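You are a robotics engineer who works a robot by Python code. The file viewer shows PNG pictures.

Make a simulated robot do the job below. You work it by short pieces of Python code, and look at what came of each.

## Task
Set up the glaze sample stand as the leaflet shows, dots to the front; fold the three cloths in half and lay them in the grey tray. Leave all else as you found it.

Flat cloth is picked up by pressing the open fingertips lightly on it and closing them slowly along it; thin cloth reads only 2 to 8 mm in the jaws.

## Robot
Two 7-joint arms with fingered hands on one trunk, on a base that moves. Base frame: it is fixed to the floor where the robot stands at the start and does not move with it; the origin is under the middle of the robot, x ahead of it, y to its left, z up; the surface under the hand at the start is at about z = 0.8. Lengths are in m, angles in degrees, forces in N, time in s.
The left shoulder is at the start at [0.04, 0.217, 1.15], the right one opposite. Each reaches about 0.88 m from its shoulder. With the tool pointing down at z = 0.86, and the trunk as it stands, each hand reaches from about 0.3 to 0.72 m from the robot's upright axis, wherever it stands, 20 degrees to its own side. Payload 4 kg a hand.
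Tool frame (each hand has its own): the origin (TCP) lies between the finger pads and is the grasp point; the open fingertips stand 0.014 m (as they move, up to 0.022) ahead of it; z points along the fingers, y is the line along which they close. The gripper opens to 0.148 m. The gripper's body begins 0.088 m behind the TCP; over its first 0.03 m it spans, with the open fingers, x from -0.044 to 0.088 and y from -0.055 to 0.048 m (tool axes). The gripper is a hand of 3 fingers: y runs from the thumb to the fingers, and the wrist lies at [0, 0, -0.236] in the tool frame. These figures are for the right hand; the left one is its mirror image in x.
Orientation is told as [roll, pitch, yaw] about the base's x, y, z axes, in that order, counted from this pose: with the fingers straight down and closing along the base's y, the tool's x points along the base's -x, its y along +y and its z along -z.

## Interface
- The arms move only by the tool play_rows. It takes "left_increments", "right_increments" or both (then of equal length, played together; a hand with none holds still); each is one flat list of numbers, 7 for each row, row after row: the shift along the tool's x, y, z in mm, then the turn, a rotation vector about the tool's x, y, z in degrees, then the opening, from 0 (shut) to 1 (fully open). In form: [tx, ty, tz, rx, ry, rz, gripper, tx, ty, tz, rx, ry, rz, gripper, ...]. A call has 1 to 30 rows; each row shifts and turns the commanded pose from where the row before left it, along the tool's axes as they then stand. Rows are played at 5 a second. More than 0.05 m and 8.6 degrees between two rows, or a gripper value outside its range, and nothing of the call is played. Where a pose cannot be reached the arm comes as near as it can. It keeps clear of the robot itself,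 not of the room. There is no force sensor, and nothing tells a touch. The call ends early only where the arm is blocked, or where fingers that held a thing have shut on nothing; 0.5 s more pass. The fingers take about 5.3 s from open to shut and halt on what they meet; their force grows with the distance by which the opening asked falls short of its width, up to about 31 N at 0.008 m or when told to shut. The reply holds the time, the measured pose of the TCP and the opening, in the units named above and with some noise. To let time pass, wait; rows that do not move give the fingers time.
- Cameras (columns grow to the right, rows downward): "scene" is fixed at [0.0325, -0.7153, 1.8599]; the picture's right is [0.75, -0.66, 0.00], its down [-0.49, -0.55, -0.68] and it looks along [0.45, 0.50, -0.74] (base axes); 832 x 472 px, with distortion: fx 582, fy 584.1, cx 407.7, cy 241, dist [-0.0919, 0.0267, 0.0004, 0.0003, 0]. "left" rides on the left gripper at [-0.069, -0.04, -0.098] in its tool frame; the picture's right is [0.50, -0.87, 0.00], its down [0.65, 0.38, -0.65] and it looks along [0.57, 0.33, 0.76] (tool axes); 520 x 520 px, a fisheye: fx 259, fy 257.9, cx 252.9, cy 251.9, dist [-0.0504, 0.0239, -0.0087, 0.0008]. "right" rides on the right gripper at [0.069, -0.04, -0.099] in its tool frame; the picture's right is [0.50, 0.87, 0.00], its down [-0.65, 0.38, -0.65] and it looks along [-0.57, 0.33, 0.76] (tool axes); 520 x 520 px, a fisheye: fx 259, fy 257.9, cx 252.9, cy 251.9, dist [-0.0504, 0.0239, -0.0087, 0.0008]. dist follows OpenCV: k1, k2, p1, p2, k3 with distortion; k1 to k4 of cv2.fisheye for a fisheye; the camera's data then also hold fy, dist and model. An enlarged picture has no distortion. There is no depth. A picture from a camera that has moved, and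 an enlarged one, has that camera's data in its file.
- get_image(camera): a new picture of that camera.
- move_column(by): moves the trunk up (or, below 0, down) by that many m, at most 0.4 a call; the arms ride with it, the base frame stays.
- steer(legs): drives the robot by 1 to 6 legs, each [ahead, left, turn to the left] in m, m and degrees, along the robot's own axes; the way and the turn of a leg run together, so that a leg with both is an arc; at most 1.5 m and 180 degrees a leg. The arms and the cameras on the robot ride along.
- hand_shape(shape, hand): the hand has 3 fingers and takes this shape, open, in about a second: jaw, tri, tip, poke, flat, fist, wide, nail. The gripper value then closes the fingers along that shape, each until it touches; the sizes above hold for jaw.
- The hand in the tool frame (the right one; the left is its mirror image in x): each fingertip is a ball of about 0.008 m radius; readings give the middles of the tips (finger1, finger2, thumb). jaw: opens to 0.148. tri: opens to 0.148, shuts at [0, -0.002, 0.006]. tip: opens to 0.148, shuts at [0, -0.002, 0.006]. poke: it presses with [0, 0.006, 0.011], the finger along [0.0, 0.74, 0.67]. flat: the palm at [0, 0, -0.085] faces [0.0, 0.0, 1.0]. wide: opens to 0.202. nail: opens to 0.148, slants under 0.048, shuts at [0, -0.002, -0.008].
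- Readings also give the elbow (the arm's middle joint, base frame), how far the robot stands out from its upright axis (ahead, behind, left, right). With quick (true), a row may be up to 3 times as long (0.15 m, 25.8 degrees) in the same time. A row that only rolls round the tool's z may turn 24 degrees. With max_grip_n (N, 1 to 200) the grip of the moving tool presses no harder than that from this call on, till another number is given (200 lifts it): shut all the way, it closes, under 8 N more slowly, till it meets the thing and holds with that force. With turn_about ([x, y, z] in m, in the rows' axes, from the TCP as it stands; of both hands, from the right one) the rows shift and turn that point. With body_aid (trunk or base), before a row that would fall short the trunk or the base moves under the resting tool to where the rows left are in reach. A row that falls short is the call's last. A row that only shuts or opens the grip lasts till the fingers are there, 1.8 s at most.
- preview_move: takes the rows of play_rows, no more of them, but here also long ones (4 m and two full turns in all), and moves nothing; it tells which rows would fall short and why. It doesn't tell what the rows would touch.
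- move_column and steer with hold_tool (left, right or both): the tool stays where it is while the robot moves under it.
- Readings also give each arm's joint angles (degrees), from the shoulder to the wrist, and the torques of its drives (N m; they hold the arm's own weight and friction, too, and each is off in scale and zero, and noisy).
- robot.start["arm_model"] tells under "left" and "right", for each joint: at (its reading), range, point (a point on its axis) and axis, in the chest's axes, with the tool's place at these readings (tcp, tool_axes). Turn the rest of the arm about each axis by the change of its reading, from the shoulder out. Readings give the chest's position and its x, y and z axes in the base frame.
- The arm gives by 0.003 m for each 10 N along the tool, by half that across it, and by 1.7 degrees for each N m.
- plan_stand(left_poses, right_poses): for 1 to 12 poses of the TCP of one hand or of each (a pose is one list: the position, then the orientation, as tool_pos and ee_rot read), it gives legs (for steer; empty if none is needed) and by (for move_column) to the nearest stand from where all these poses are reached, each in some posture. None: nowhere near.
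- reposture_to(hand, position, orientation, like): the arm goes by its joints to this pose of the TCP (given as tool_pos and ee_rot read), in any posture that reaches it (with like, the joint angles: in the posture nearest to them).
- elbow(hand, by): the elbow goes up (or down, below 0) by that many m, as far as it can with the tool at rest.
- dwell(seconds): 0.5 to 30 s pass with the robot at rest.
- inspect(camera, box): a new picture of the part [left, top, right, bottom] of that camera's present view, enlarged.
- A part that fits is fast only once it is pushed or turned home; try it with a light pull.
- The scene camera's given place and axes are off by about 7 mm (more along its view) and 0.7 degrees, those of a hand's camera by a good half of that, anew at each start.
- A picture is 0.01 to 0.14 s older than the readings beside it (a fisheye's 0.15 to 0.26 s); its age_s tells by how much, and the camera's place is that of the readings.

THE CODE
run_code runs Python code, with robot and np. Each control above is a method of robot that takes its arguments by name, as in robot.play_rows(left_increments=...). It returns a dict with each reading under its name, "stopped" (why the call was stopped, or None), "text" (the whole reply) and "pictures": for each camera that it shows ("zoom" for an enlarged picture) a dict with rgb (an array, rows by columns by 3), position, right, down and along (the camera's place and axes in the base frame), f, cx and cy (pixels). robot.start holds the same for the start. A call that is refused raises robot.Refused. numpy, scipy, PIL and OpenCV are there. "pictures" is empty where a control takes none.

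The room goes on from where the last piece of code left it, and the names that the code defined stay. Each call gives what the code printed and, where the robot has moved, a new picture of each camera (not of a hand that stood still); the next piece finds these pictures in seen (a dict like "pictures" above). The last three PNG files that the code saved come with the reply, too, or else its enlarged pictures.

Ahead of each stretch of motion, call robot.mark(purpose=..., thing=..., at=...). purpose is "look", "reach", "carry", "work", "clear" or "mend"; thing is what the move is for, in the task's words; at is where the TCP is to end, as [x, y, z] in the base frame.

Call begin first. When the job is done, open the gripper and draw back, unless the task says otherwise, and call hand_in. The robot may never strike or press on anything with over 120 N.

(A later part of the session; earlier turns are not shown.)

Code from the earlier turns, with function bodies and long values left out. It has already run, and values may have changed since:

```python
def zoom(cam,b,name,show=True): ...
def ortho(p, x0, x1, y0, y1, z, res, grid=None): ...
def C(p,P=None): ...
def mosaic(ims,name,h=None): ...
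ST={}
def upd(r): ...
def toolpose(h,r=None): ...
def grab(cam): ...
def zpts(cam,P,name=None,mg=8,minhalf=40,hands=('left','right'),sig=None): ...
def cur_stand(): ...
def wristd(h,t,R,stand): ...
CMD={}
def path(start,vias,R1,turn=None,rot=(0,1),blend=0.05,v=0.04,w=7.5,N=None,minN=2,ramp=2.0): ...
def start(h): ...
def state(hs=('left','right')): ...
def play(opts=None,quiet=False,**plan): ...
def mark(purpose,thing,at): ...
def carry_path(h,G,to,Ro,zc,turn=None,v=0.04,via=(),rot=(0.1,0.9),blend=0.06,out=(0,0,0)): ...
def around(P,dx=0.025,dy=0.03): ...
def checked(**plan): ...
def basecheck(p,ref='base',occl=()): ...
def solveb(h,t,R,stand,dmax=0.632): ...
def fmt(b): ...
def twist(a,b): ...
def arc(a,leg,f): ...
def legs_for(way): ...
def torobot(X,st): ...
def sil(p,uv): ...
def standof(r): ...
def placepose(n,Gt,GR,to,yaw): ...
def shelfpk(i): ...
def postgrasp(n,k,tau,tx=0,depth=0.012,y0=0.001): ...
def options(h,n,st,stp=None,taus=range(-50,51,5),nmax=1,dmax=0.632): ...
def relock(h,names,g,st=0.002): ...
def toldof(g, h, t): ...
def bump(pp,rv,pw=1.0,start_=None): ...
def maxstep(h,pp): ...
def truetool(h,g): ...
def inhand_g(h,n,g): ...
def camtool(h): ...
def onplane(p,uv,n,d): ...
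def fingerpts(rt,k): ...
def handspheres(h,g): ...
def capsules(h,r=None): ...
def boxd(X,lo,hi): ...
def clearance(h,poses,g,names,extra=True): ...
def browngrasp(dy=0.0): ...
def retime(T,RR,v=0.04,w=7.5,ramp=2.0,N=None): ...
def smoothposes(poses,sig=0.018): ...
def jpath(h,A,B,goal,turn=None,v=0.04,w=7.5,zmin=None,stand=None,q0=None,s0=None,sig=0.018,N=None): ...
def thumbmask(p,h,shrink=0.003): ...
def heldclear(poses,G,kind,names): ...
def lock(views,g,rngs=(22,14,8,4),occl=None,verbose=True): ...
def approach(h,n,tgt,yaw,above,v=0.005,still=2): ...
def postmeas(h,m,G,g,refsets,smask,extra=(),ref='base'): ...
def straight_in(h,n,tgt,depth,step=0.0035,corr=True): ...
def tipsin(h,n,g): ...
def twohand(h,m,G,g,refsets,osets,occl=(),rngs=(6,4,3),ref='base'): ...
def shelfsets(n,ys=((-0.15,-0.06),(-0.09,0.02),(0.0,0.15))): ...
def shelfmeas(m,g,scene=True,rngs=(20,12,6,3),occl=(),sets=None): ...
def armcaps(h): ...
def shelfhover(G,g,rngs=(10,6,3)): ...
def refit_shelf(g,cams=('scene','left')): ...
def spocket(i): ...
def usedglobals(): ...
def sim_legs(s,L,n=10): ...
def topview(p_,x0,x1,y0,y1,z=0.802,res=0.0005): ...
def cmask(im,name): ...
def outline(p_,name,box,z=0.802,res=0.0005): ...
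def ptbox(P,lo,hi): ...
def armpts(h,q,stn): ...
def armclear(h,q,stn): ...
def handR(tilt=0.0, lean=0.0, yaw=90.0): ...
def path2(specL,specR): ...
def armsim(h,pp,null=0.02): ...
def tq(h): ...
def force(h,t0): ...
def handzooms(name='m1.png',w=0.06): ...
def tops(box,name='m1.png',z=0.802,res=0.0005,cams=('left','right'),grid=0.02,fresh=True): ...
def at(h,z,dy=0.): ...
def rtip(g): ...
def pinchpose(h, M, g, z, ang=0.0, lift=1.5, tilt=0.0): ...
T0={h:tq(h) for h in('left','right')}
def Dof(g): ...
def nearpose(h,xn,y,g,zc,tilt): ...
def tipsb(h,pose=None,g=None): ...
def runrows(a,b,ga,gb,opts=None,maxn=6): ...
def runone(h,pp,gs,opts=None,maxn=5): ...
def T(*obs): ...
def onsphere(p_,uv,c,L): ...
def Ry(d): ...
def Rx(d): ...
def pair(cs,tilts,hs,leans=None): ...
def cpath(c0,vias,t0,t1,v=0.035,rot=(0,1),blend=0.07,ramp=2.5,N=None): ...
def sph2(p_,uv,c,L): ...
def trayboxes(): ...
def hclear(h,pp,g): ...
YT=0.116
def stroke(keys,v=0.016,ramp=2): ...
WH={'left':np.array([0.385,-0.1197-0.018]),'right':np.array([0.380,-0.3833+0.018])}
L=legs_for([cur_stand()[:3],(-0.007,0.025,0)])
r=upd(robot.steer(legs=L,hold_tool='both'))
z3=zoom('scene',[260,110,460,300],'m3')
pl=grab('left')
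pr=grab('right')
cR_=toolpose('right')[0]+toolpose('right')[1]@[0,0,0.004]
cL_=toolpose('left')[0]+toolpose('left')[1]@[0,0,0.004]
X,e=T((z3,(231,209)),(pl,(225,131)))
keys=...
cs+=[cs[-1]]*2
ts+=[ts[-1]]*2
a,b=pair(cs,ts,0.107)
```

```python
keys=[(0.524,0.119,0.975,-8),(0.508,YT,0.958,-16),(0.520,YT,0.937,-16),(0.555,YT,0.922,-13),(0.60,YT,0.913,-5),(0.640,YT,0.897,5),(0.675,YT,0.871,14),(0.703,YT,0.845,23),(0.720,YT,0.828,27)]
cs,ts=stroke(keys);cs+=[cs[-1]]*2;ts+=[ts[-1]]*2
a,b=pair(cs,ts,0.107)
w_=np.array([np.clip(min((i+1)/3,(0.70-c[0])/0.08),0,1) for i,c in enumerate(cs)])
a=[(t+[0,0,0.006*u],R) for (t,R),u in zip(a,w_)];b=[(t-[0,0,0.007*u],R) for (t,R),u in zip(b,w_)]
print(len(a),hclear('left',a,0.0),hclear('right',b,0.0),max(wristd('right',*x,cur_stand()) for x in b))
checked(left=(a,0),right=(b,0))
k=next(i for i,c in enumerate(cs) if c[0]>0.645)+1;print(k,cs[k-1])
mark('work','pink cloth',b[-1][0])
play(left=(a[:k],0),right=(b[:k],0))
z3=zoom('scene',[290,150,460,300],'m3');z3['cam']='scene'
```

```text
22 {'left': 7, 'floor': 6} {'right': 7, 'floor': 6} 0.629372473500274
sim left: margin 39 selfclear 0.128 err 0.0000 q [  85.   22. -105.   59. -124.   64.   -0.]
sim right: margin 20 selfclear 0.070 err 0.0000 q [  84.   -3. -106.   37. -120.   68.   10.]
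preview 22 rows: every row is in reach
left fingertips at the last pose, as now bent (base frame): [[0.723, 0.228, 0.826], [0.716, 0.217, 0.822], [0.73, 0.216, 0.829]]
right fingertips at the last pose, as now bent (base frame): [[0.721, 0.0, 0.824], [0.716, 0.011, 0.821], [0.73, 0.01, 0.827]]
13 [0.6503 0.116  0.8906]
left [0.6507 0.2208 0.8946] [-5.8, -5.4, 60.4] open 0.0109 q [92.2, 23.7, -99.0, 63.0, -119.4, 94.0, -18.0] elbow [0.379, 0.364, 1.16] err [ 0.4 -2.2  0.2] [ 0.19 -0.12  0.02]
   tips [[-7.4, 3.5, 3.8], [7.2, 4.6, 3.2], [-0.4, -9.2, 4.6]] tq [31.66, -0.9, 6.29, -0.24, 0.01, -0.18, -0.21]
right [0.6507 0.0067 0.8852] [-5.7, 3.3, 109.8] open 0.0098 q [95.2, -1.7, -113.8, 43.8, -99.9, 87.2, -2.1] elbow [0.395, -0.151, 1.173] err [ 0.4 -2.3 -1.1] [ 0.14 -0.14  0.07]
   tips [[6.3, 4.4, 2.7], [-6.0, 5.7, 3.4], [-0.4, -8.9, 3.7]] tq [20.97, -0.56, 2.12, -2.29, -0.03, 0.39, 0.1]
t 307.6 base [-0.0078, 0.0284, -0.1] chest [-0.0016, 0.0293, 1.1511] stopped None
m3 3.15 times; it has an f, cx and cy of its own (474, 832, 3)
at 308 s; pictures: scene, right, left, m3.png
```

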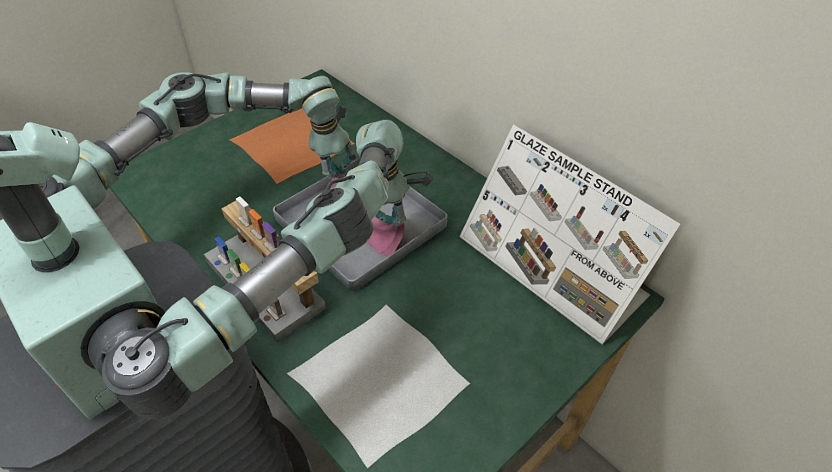

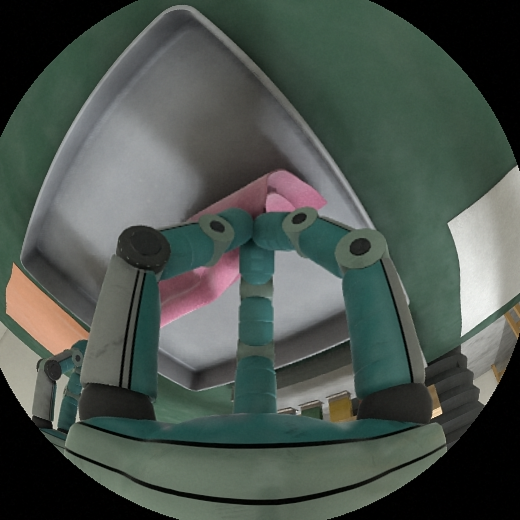

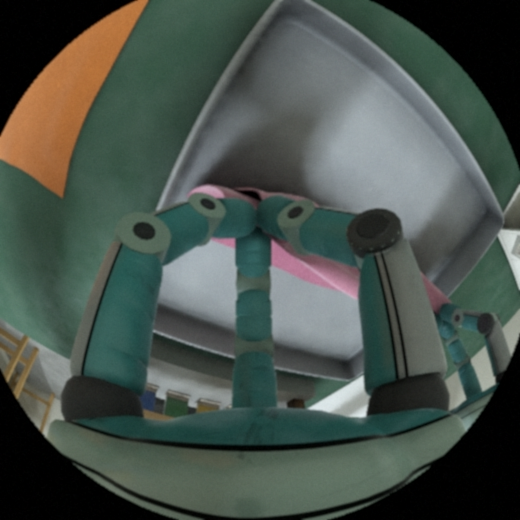

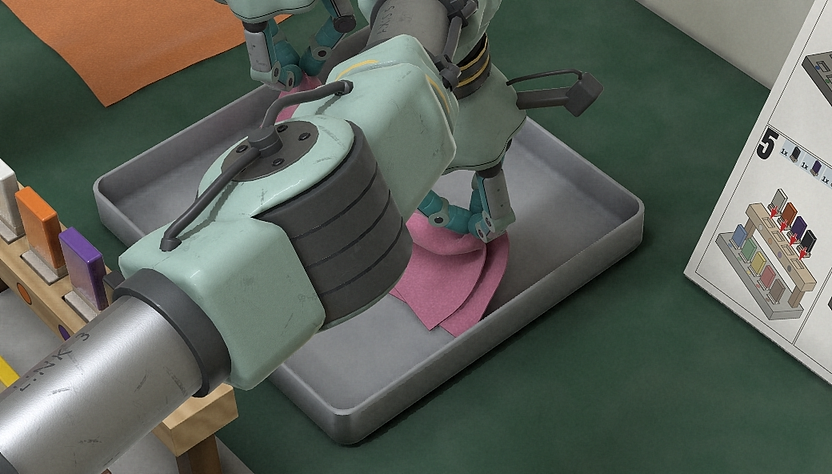

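```python
for h in('left','right'): CMD[h]=(CMD[h][0]-[0,0.0022,0],CMD[h][1])
play(left=(a[k:],0),right=(b[k:],0))
z3=zoom('scene',[290,150,460,300],'m3');z3['cam']='scene'
_=tops((0.47,0.80,-0.06,0.29),'m2.png',z=0.808)
```

```text
left [0.7208 0.2223 0.8284] [-23.4, -14.3, 63.5] open 0.0109 q [81.6, 23.4, -95.3, 61.1, -132.9, 69.6, -2.4] elbow [0.376, 0.361, 1.098] err [ 0.8 -0.7  0.4] [-0.2  -0.17  0.08]
   tips [[-7.4, 3.5, 3.8], [7.2, 4.6, 3.2], [-0.4, -9.2, 4.6]] tq [30.26, 0.02, 5.83, 1.33, -0.39, -0.51, -0.1]
right [0.7212 0.0085 0.8268] [-24.1, 9.6, 107.7] open 0.0088 q [87.2, -3.2, -115.3, 40.5, -111.6, 63.7, 14.6] elbow [0.393, -0.142, 1.121] err [ 1.2 -0.5 -1.2] [ 0.07 -0.05  0.1 ]
   tips [[6.2, 3.4, 2.5], [-6.2, 3.5, 2.5], [0.0, -9.7, 2.9]] tq [20.38, -2.25, 1.48, -2.78, -0.18, 0.18, 0.02]
t 309.6 base [-0.0078, 0.0284, -0.1] chest [-0.0017, 0.0293, 1.1511] stopped None
m3 3.15 times; it has an f, cx and cy of its own (474, 832, 3)
at 310 s; pictures: scene, right, left, m3.png, m2.png
```

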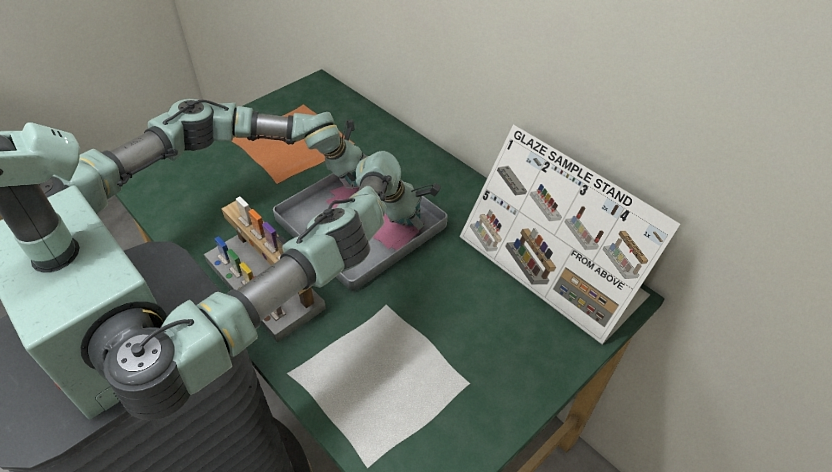

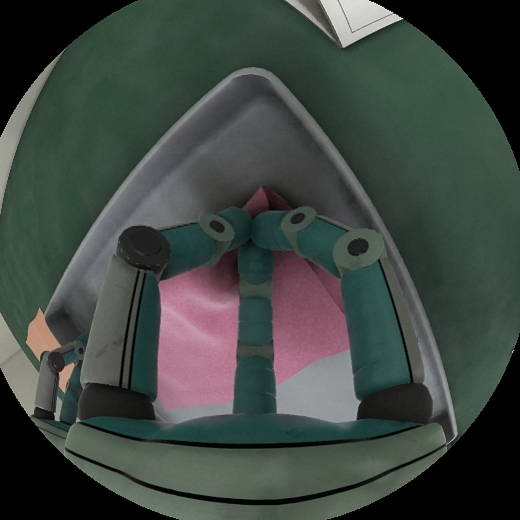

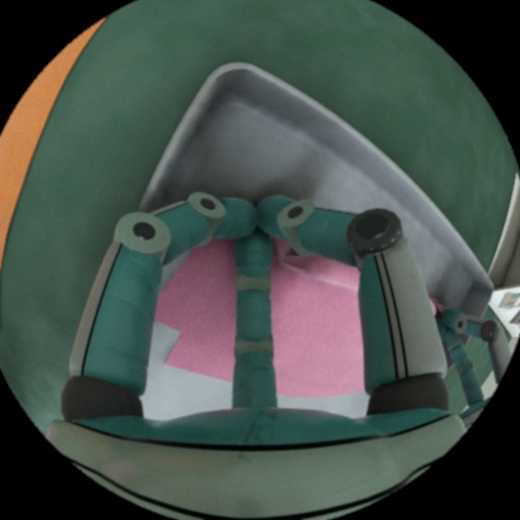

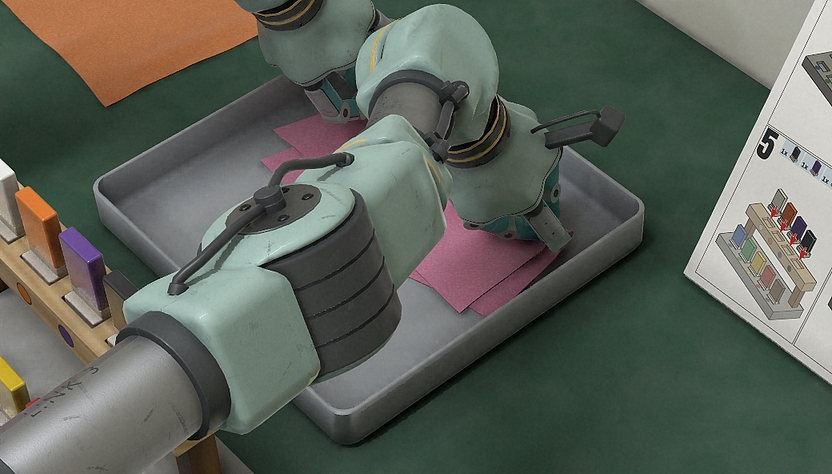

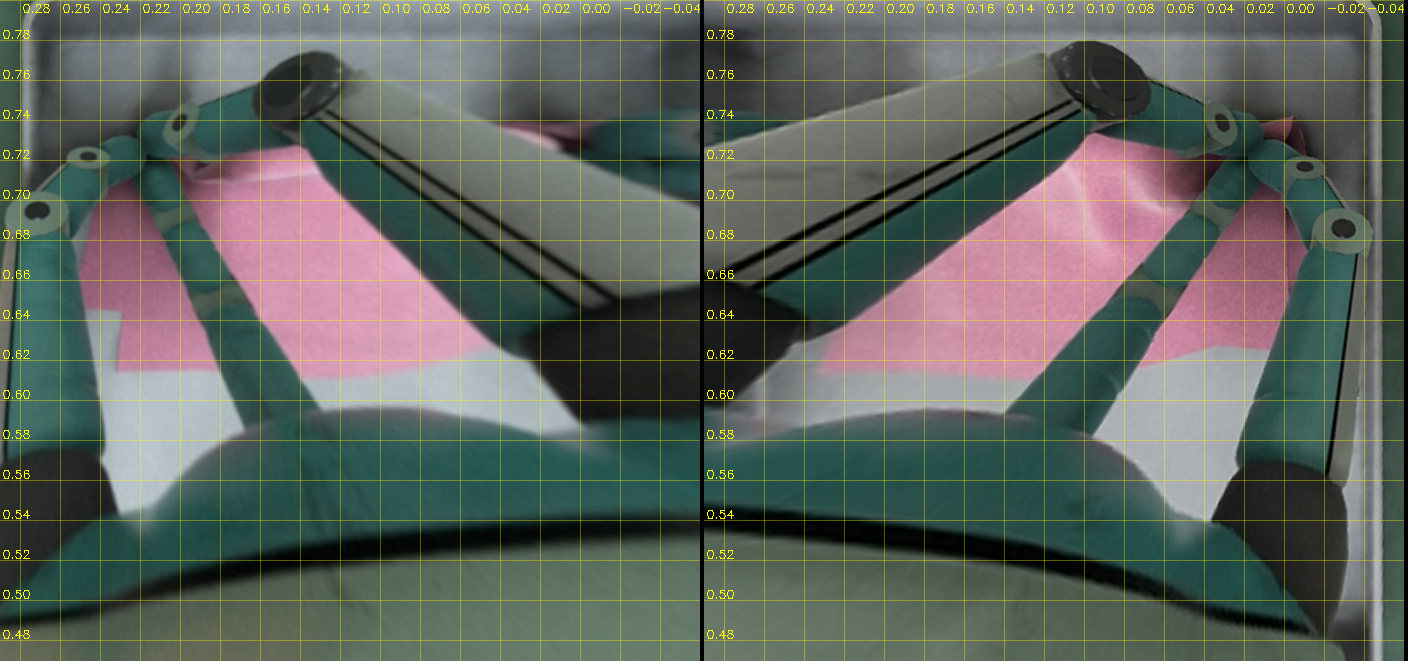

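```python
GR_=0.15
cs=[np.array([x,YT,z]) for x,z in((0.721,0.829),(0.723,0.831),(0.726,0.834),(0.730,0.838),(0.735,0.845),(0.738,0.858),(0.734,0.878),(0.722,0.90),(0.705,0.918),(0.692,0.928),(0.688,0.93),(0.688,0.93))]
ts=[27,27,28,28,29,29,29,28,26,25,25,25]
a,b=pair(cs,ts,[0.1065,0.105,0.104,0.103,0.103,0.103,0.104,0.105,0.106,0.107,0.107,0.107])
print(hclear('left',a[2:],GR_),hclear('right',b[2:],GR_),max(wristd('right',*x,cur_stand()) for x in b));checked(left=(a,GR_),right=(b,GR_))
mark('clear','pink cloth',b[-1][0])
play(left=(a,GR_),right=(b,GR_))
z3=zoom('scene',[290,150,460,300],'m3');z3['cam']='scene'
_=tops((0.47,0.80,-0.06,0.29),'m2.png',z=0.808)
```

```text
{'far': 25, 'left': 7, 'floor': 7} {'far': 24, 'right': 7, 'floor': 8} 0.6357705958895826
sim left: margin 34 selfclear 0.124 err 0.0000 q [  97.   27. -106.   73. -122.   76.   -0.]
sim right: margin 17 selfclear 0.069 err 0.0000 q [  97.    3. -108.   57. -117.   78.   15.]
preview 12 rows: every row is in reach
left fingertips at the last pose, as now bent (base frame): [[0.691, 0.23, 0.928], [0.684, 0.219, 0.925], [0.698, 0.218, 0.93]]
right fingertips at the last pose, as now bent (base frame): [[0.689, 0.002, 0.926], [0.685, 0.013, 0.924], [0.699, 0.012, 0.929]]
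left [0.6888 0.2233 0.9302] [-21.2, -13.7, 63.0] open 0.0206 q [93.2, 28.5, -96.9, 74.3, -130.1, 82.8, -3.2] elbow [0.368, 0.392, 1.167] err [0.8 0.3 0.2] [0.23 0.   0.11]
   tips [[-15.6, 10.2, 5.9], [16.1, 8.8, 5.5], [-0.4, -19.8, 5.6]] tq [30.48, -0.6, 6.4, 0.25, -0.18, -0.29, -0.17]
right [0.6882 0.009  0.9293] [-22.2, 9.1, 108.1] open 0.0241 q [100.7, 2.8, -114.8, 59.0, -110.2, 73.5, 18.5] elbow [0.393, -0.18, 1.208] err [ 0.2 -0.  -0.7] [-0.02 -0.12  0.19]
   tips [[16.9, 9.6, 5.8], [-15.4, 9.5, 6.0], [-0.1, -20.2, 4.1]] tq [20.45, -0.13, 3.66, -2.08, -0.19, 0.39, 0.12]
t 312.1 base [-0.0078, 0.0284, -0.1] chest [-0.0018, 0.0295, 1.1511] stopped None
m3 3.15 times; it has an f, cx and cy of its own (474, 832, 3)
at 312 s; pictures: scene, right, left, m3.png, m2.png
```

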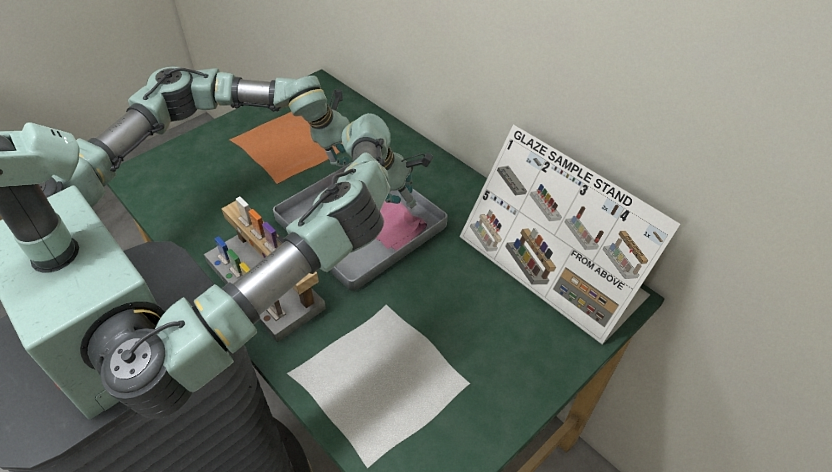

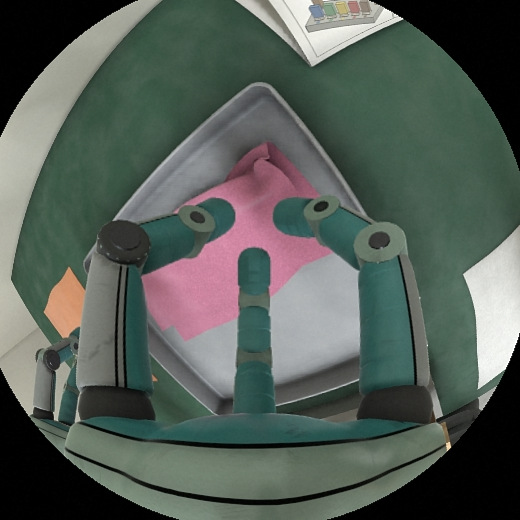

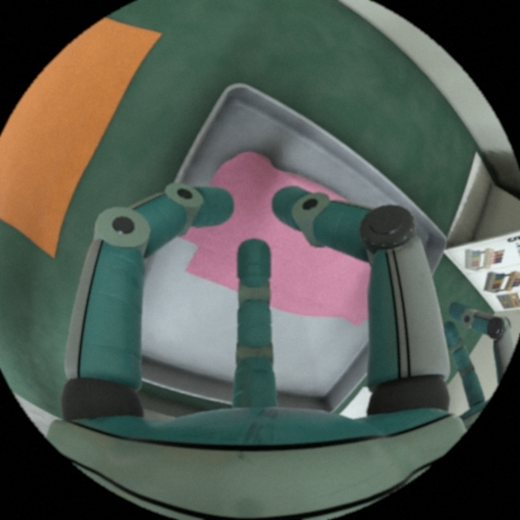

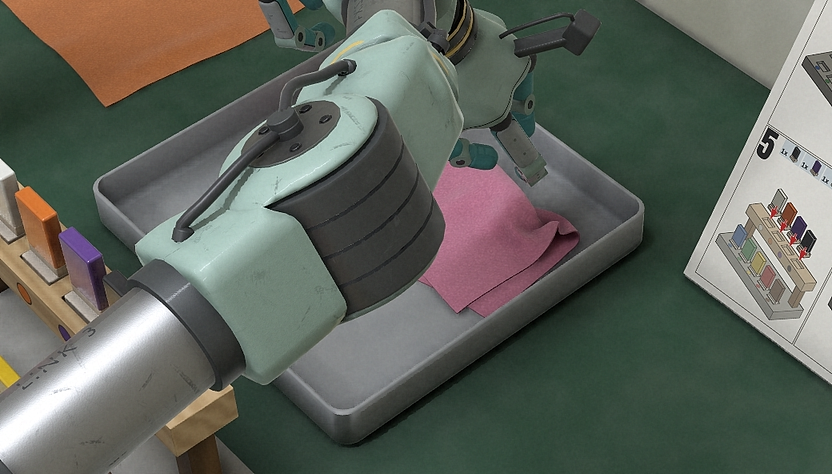

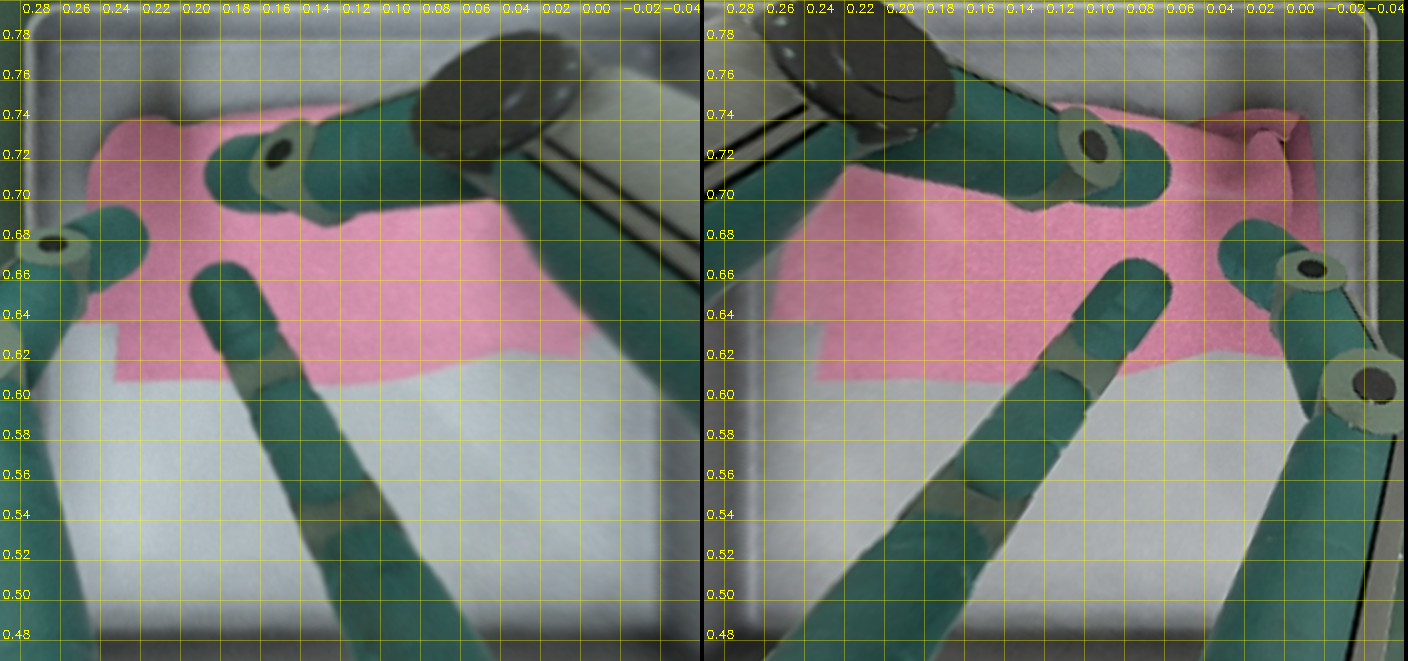

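```python
pl=grab('left');pr=grab('right')
zl=zpts('left',np.array([[0.60,0.21,0.807],[0.66,0.27,0.807],[0.60,0.27,0.807],[0.66,0.21,0.807]]));zr=zpts('right',np.array([[0.60,0.21,0.807],[0.66,0.27,0.807],[0.60,0.27,0.807],[0.66,0.21,0.807]]))
ims=[ortho(C(z_),0.58,0.68,0.19,0.29,0.807,0.0002,0.01) for z_ in(zl,zr)]
mosaic(ims,'m1.png')
gT=0.46;tlT=22
def tidy(x,y,zc): 
    t,R=pinchpose('left',[x,y],gT,0.85,tilt=tlT,lift=0);return t+np.array([x,y,zc])-tipsb('left',(t,R),gT)[1],R
print(np.round(tipsb('left',tidy(0.651,0.245,0.813),gT),3))
print(hclear('left',[tidy(0.651,0.245,0.813),tidy(0.622,0.235,0.813)],gT),wristd('left',*tidy(0.651,0.245,0.813),cur_stand()))
```

```text
[[0.685 0.308 0.827]
 [0.651 0.245 0.813]
 [0.719 0.245 0.84 ]]
{'left': 12, 'floor': 0} 0.5697591564588708
at 312 s; pictures: m1.png
```

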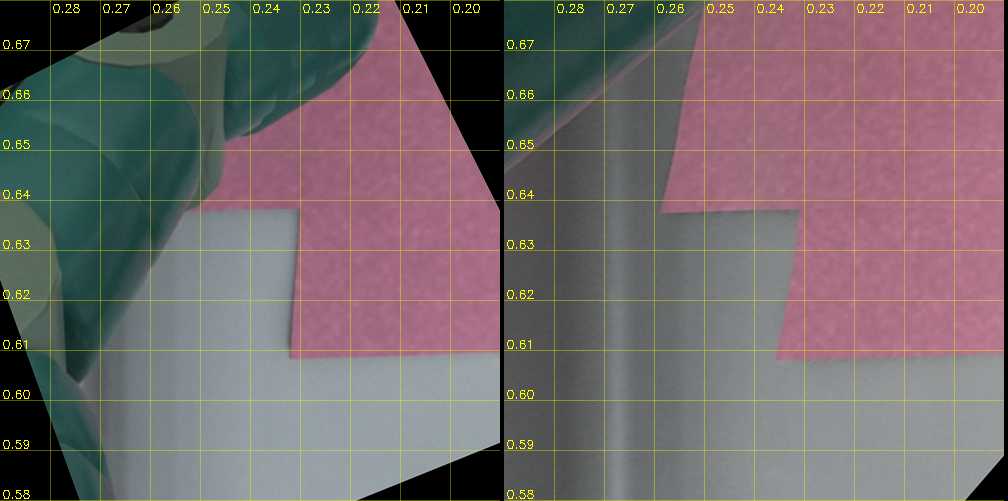

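```python
t1,R1=tidy(0.648,0.246,0.822);ta,Ra=start('left')
pp=path((ta,Ra),[t1+[0,0,0.065],t1],R1,v=0.014,blend=0.02,rot=(0,0.5),ramp=1.5)+[(t1,R1)]
print(len(pp),np.round([p_[0] for p_ in pp[::2]],3).tolist())
gprog=np.minimum(gT,0.15+0.0377*np.maximum(0,np.arange(len(pp))))
print([hclear('left',[p_],g).get('left') for p_,g in zip(pp,gprog)],armsim('left',pp,0.0))
checked(left=(pp,gT))
```

```text
11 [[0.687, 0.227, 0.928], [0.683, 0.249, 0.916], [0.68, 0.266, 0.897], [0.68, 0.267, 0.871], [0.68, 0.267, 0.846], [0.68, 0.267, 0.841]]
[None, None, None, None, None, 29, 21, 18, 19, 19, 19] (np.float64(0.135), array([0.358, 0.412, 1.112]))
sim left: margin 36 selfclear 0.153 err 0.0000 q [  87.   31. -103.   69. -122.   69.   -5.]
preview 11 rows: every row is in reach
left fingertips at the last pose, as now bent (base frame): [[0.682, 0.286, 0.836], [0.668, 0.258, 0.83], [0.698, 0.257, 0.842]]
at 312 s; pictures: scene
```

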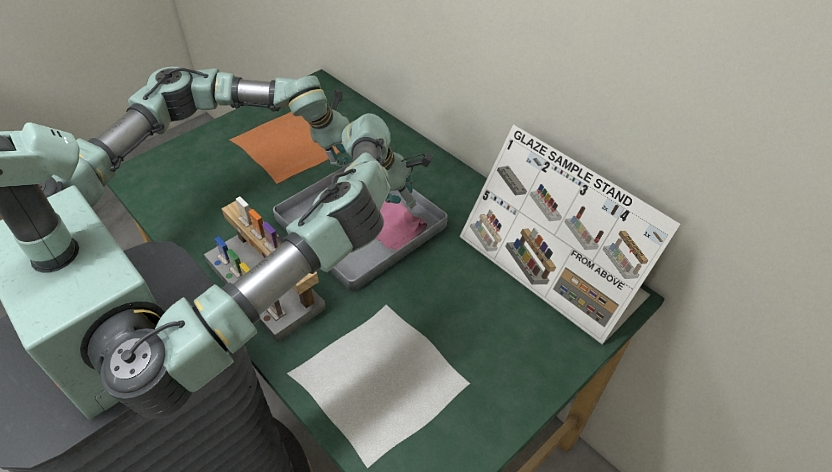

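```python
mark('mend','pink cloth',tidy(0.621,0.236,0.8135)[0])
play(left=(pp,gT));T0['left']=tq('left')
e0=(toolpose('left')[0]-CMD['left'][0])[2]
for zc in(0.815,0.8125,0.811):
    play(left=([tidy(0.648,0.246,zc)]*2,gT),quiet=True)
    e=(toolpose('left')[0]-CMD['left'][0])[2]-e0;print(zc,round(e*1000,1),np.round(force('left',T0['left']),1),np.round(tipsb('left')[1],4))
    if e>0.0008: break
pl=grab('left');pr=grab('right')
zl=zpts('left',np.array([[0.60,0.21,0.807],[0.68,0.28,0.807],[0.60,0.28,0.807],[0.68,0.21,0.807]]));zr=zpts('right',np.array([[0.60,0.21,0.807],[0.68,0.28,0.807],[0.60,0.28,0.83],[0.68,0.21,0.807]]))
mosaic([zl['rgb'],zr['rgb']],'m1.png')
```

```text
left [0.6805 0.2674 0.8412] [-19.5, -10.9, 62.0] open 0.0679 q [83.9, 32.5, -95.9, 71.1, -128.5, 74.1, -6.2] elbow [0.355, 0.415, 1.115] err [ 1.   0.4 -0. ] [-0.01 -0.24  0.12]
   tips [[-35.9, 20.9, 5.7], [36.0, 21.0, 6.1], [-0.3, -41.5, 6.1]] tq [29.15, -0.21, 6.41, 1.07, -0.29, -0.46, -0.14]
t 314.5 base [-0.0078, 0.0284, -0.1] chest [-0.0017, 0.0297, 1.1511] stopped None
0.815 -0.1 [-2.4  0.4  2.2] [0.6488 0.2463 0.8148]
0.8125 0.6 [-1.2 -0.5  2.3] [0.6493 0.2461 0.8145]
0.811 1.5 [-4.3  0.   5.8] [0.6493 0.2465 0.8139]
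at 317 s; pictures: scene, left, m1.png
```

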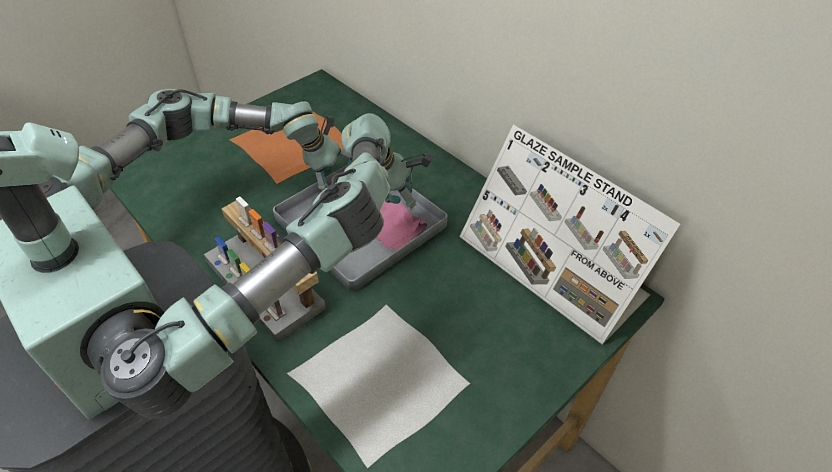

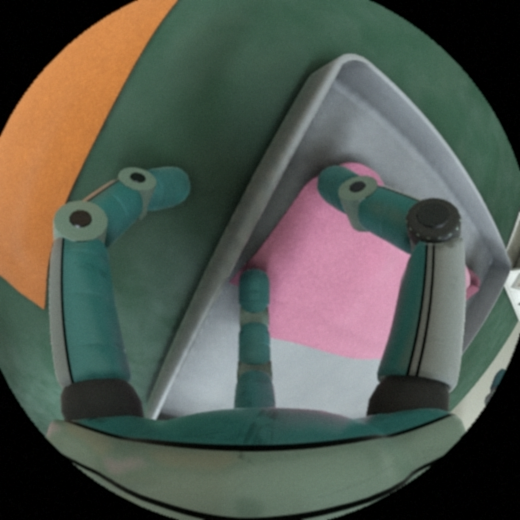

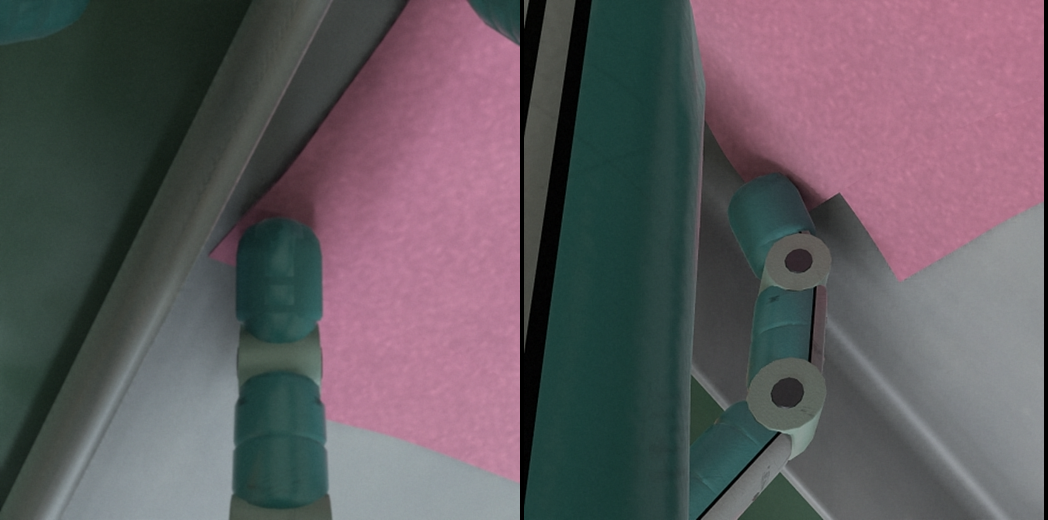

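```python
fr=[0.06,0.18,0.34,0.5,0.66,0.82,0.94,1,1,1]
pp=[tidy(0.648-0.028*f_,0.246-0.010*f_,0.8118) for f_ in fr]
print(hclear('left',pp,gT))
play(left=(pp,gT));print(np.round(force('left',T0['left']),1),np.round(tipsb('left')[1],4))
z3=zoom('scene',[290,150,460,300],'m3');z3['cam']='scene'
_=tops((0.47,0.80,-0.06,0.29),'m2.png',z=0.808)
```

```text
{'left': 13, 'floor': -1}
left [0.6517 0.257  0.8325] [-19.5, -10.8, 62.0] open 0.0683 q [83.3, 35.1, -96.8, 80.1, -132.5, 75.1, 0.8] elbow [0.346, 0.43, 1.112] err [ 0.2 -0.   1.5] [-0.1  -0.19  0.12]
   tips [[-35.9, 20.9, 5.7], [36.8, 21.7, 5.3], [-0.3, -41.5, 6.1]] tq [26.09, -0.33, 5.91, 1.26, 0.11, -0.05, -0.25]
t 319.1 base [-0.0078, 0.0284, -0.1] chest [-0.0022, 0.0296, 1.1511] stopped None
[0.5 0.5 4. ] [0.6193 0.2359 0.8136]
m3 3.15 times; it has an f, cx and cy of its own (474, 832, 3)
at 319 s; pictures: scene, left, m3.png, m2.png
```

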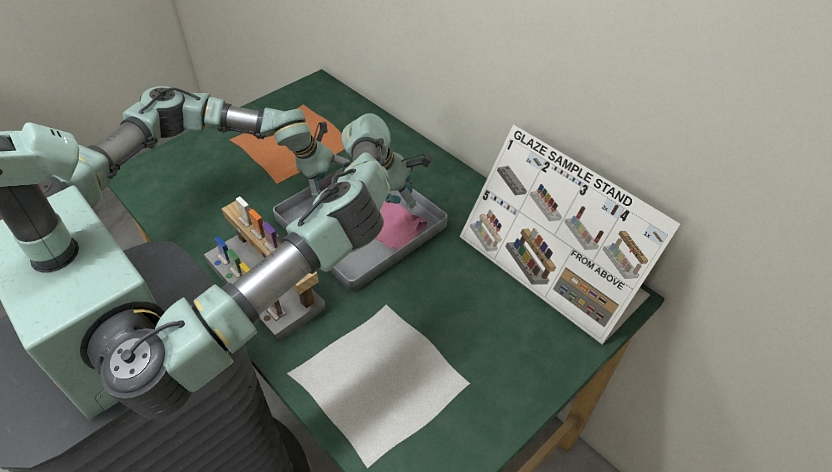

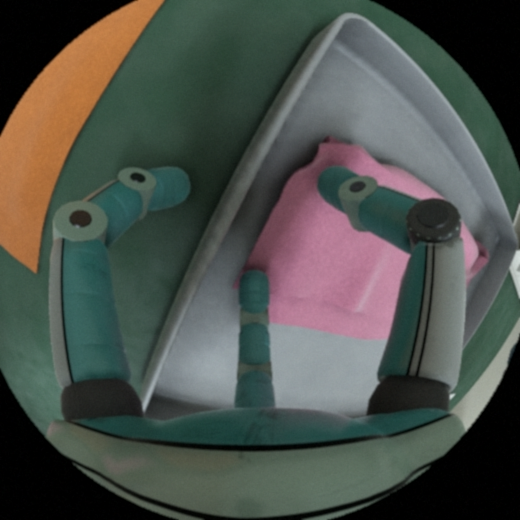

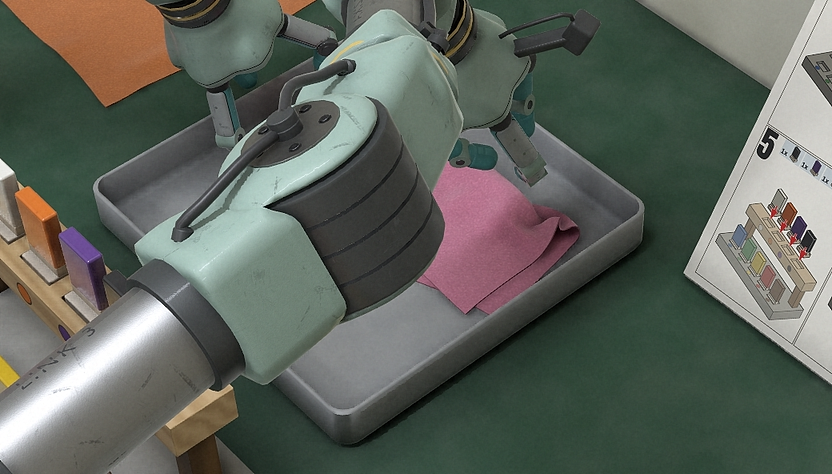

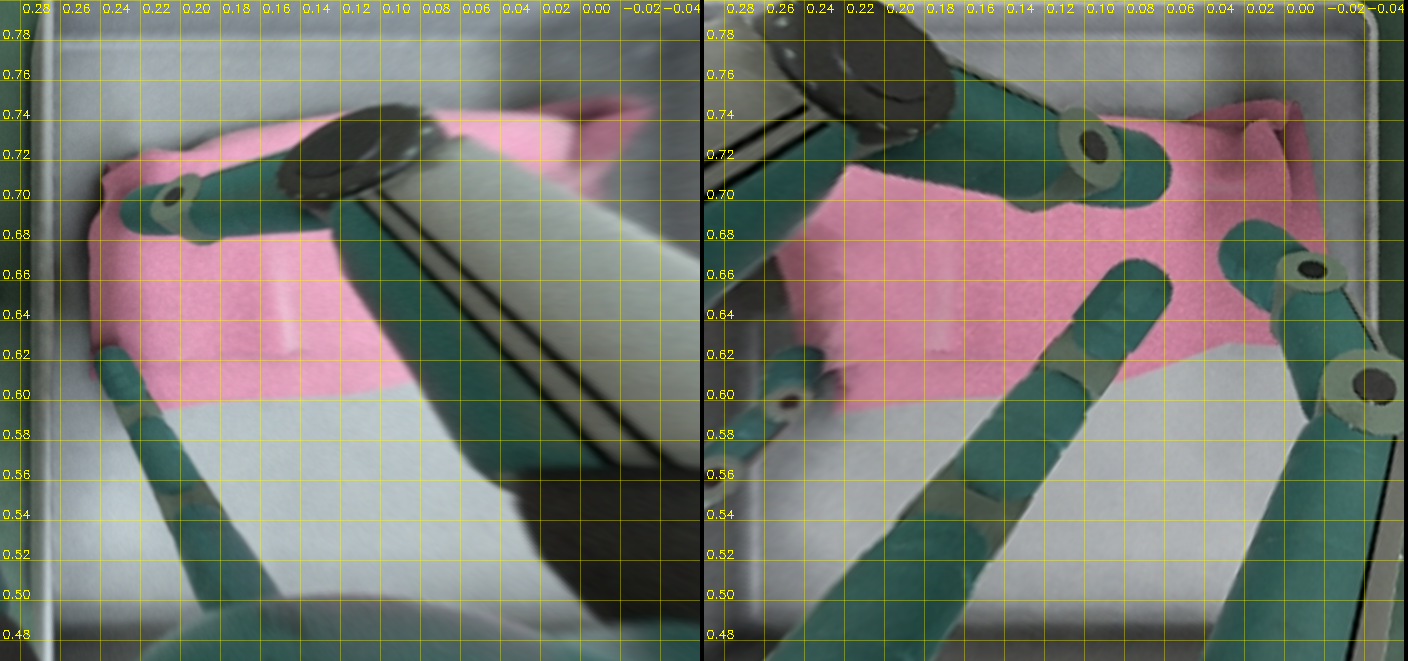

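```python
pp=[tidy(0.620-0.014*f_,0.236,0.8118) for f_ in(0.15,0.45,0.75,0.95,1)]+[tidy(0.606,0.236,z) for z in(0.816,0.828,0.85,0.875,0.895,0.905,0.905,0.905)]
print(hclear('left',pp,gT),armsim('left',pp,0.0));checked(left=(pp,gT))
mark('mend','pink cloth',pp[4][0])
play(left=(pp,gT))
_=tops((0.47,0.80,-0.06,0.29),'m2.png',z=0.809)
zl=zpts('right',np.array([[0.57,0.15,0.807],[0.76,0.28,0.807],[0.57,0.28,0.807],[0.76,0.15,0.807]]))
zl2=zpts('left',np.array([[0.57,0.15,0.807],[0.74,0.27,0.807],[0.57,0.27,0.807],[0.74,0.15,0.807]]))
mosaic([zl2['rgb'],zl['rgb']],'m1.png')
```

```text
{'left': 13, 'floor': -1} (np.float64(0.114), array([0.342, 0.443, 1.164]))
sim left: margin 33 selfclear 0.155 err 0.0000 q [  97.   37. -104.   86. -123.   79.    0.]
preview 13 rows: every row is in reach
left fingertips at the last pose, as now bent (base frame): [[0.64, 0.298, 0.919], [0.606, 0.235, 0.905], [0.674, 0.236, 0.933]]
left [0.6381 0.2571 0.9246] [-19.5, -10.9, 62.0] open 0.0683 q [93.4, 38.0, -96.6, 87.2, -129.6, 84.8, -1.7] elbow [0.339, 0.445, 1.166] err [0.6 0.1 0.4] [-0.01 -0.24  0.12]
   tips [[-35.9, 20.9, 5.7], [36.8, 21.7, 5.3], [-0.3, -41.5, 6.1]] tq [28.39, -1.15, 6.91, 0.16, -0.19, -0.23, -0.13]
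t 322.0 base [-0.0078, 0.0284, -0.1] chest [-0.0019, 0.0298, 1.1511] stopped None
at 322 s; pictures: scene, left, m2.png, m1.png
```

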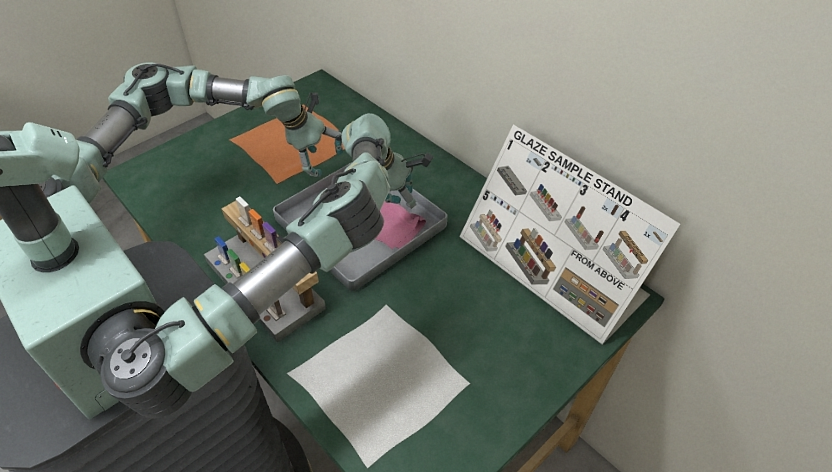

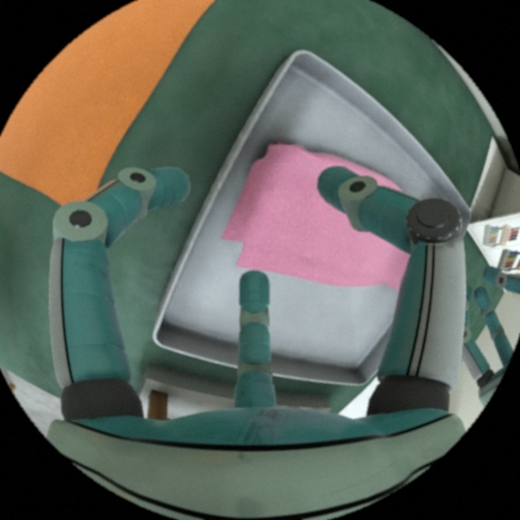

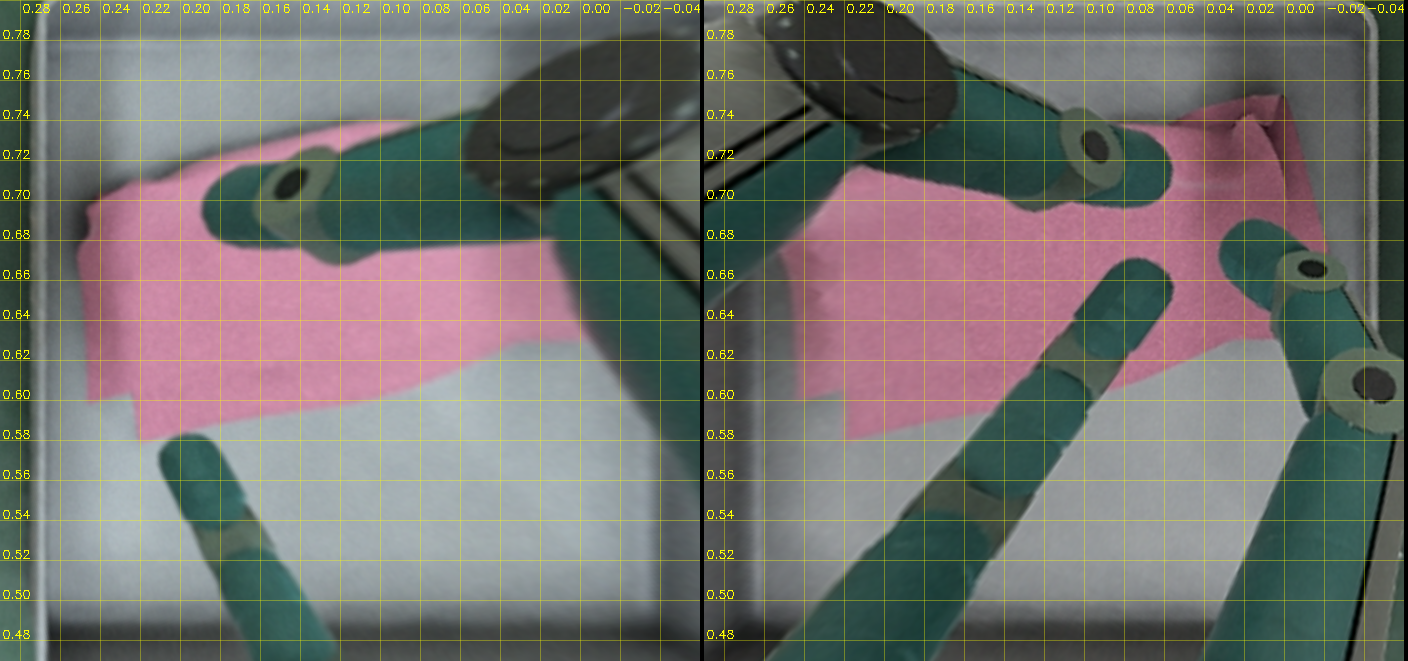

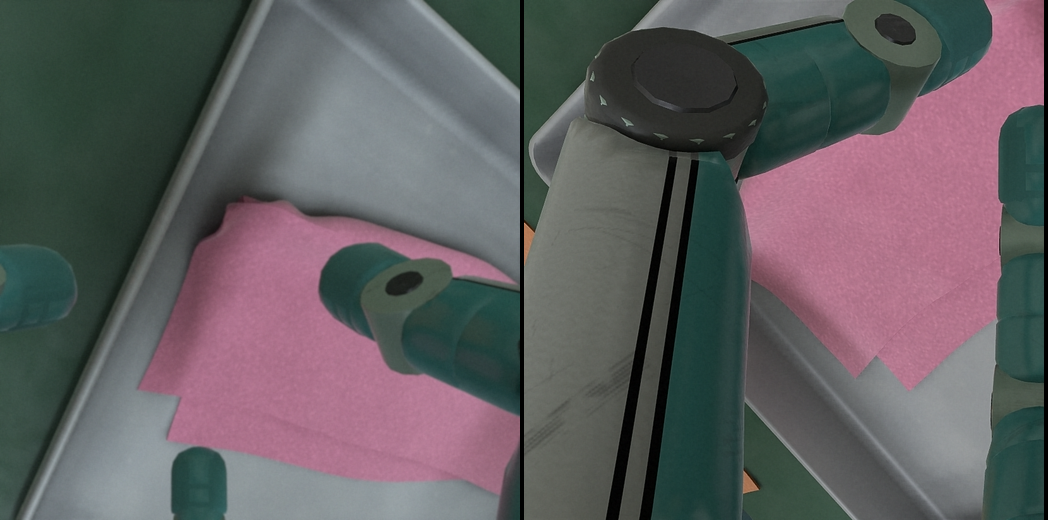

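```python
pp=[tidy(0.609,0.2405,z) for z in(0.895,0.872,0.848,0.829,0.818,0.813,0.812)]+[tidy(0.609-0.024*f_,0.2405-0.001*f_,0.812) for f_ in(0.08,0.25,0.45,0.65,0.85,0.97,1,1)]
print(hclear('left',pp,gT),armsim('left',pp,0.0));checked(left=(pp,gT))
mark('mend','pink cloth',pp[-1][0])
play(left=(pp,gT));print(np.round(force('left',T0['left']),1),np.round(tipsb('left')[1],4))
_=tops((0.47,0.80,-0.06,0.29),'m2.png',z=0.809)
zl=zpts('right',np.array([[0.55,0.15,0.807],[0.70,0.28,0.807],[0.55,0.28,0.807],[0.70,0.15,0.807]]))
zl2=zpts('left',np.array([[0.56,0.17,0.807],[0.72,0.27,0.807],[0.56,0.27,0.807],[0.72,0.17,0.807]]))
mosaic([zl2['rgb'],zl['rgb']],'m1.png')
```

```text
{'left': 16, 'floor': 0} (np.float64(0.099), array([0.334, 0.452, 1.111]))
sim left: margin 33 selfclear 0.162 err 0.0000 q [  88.   38. -106.   89. -131.   71.   10.]
preview 15 rows: every row is in reach
left fingertips at the last pose, as now bent (base frame): [[0.619, 0.302, 0.826], [0.585, 0.239, 0.812], [0.653, 0.239, 0.84]]
left [0.6165 0.2609 0.8323] [-19.5, -10.9, 62.1] open 0.0683 q [83.2, 39.7, -97.3, 90.5, -136.6, 77.2, 6.3] elbow [0.33, 0.455, 1.113] err [-0.   0.4  1.1] [-0.01 -0.24  0.22]
   tips [[-35.9, 20.9, 5.7], [35.9, 21.5, 5.6], [-0.3, -41.5, 6.1]] tq [25.49, 0.38, 5.85, 1.52, -0.02, -0.02, -0.12]
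t 325.0 base [-0.0078, 0.0284, -0.1] chest [-0.0023, 0.0297, 1.1511] stopped None
[ 1.7 -0.2  4. ] [0.5848 0.2404 0.8133]
at 325 s; pictures: scene, left, m2.png, m1.png
```

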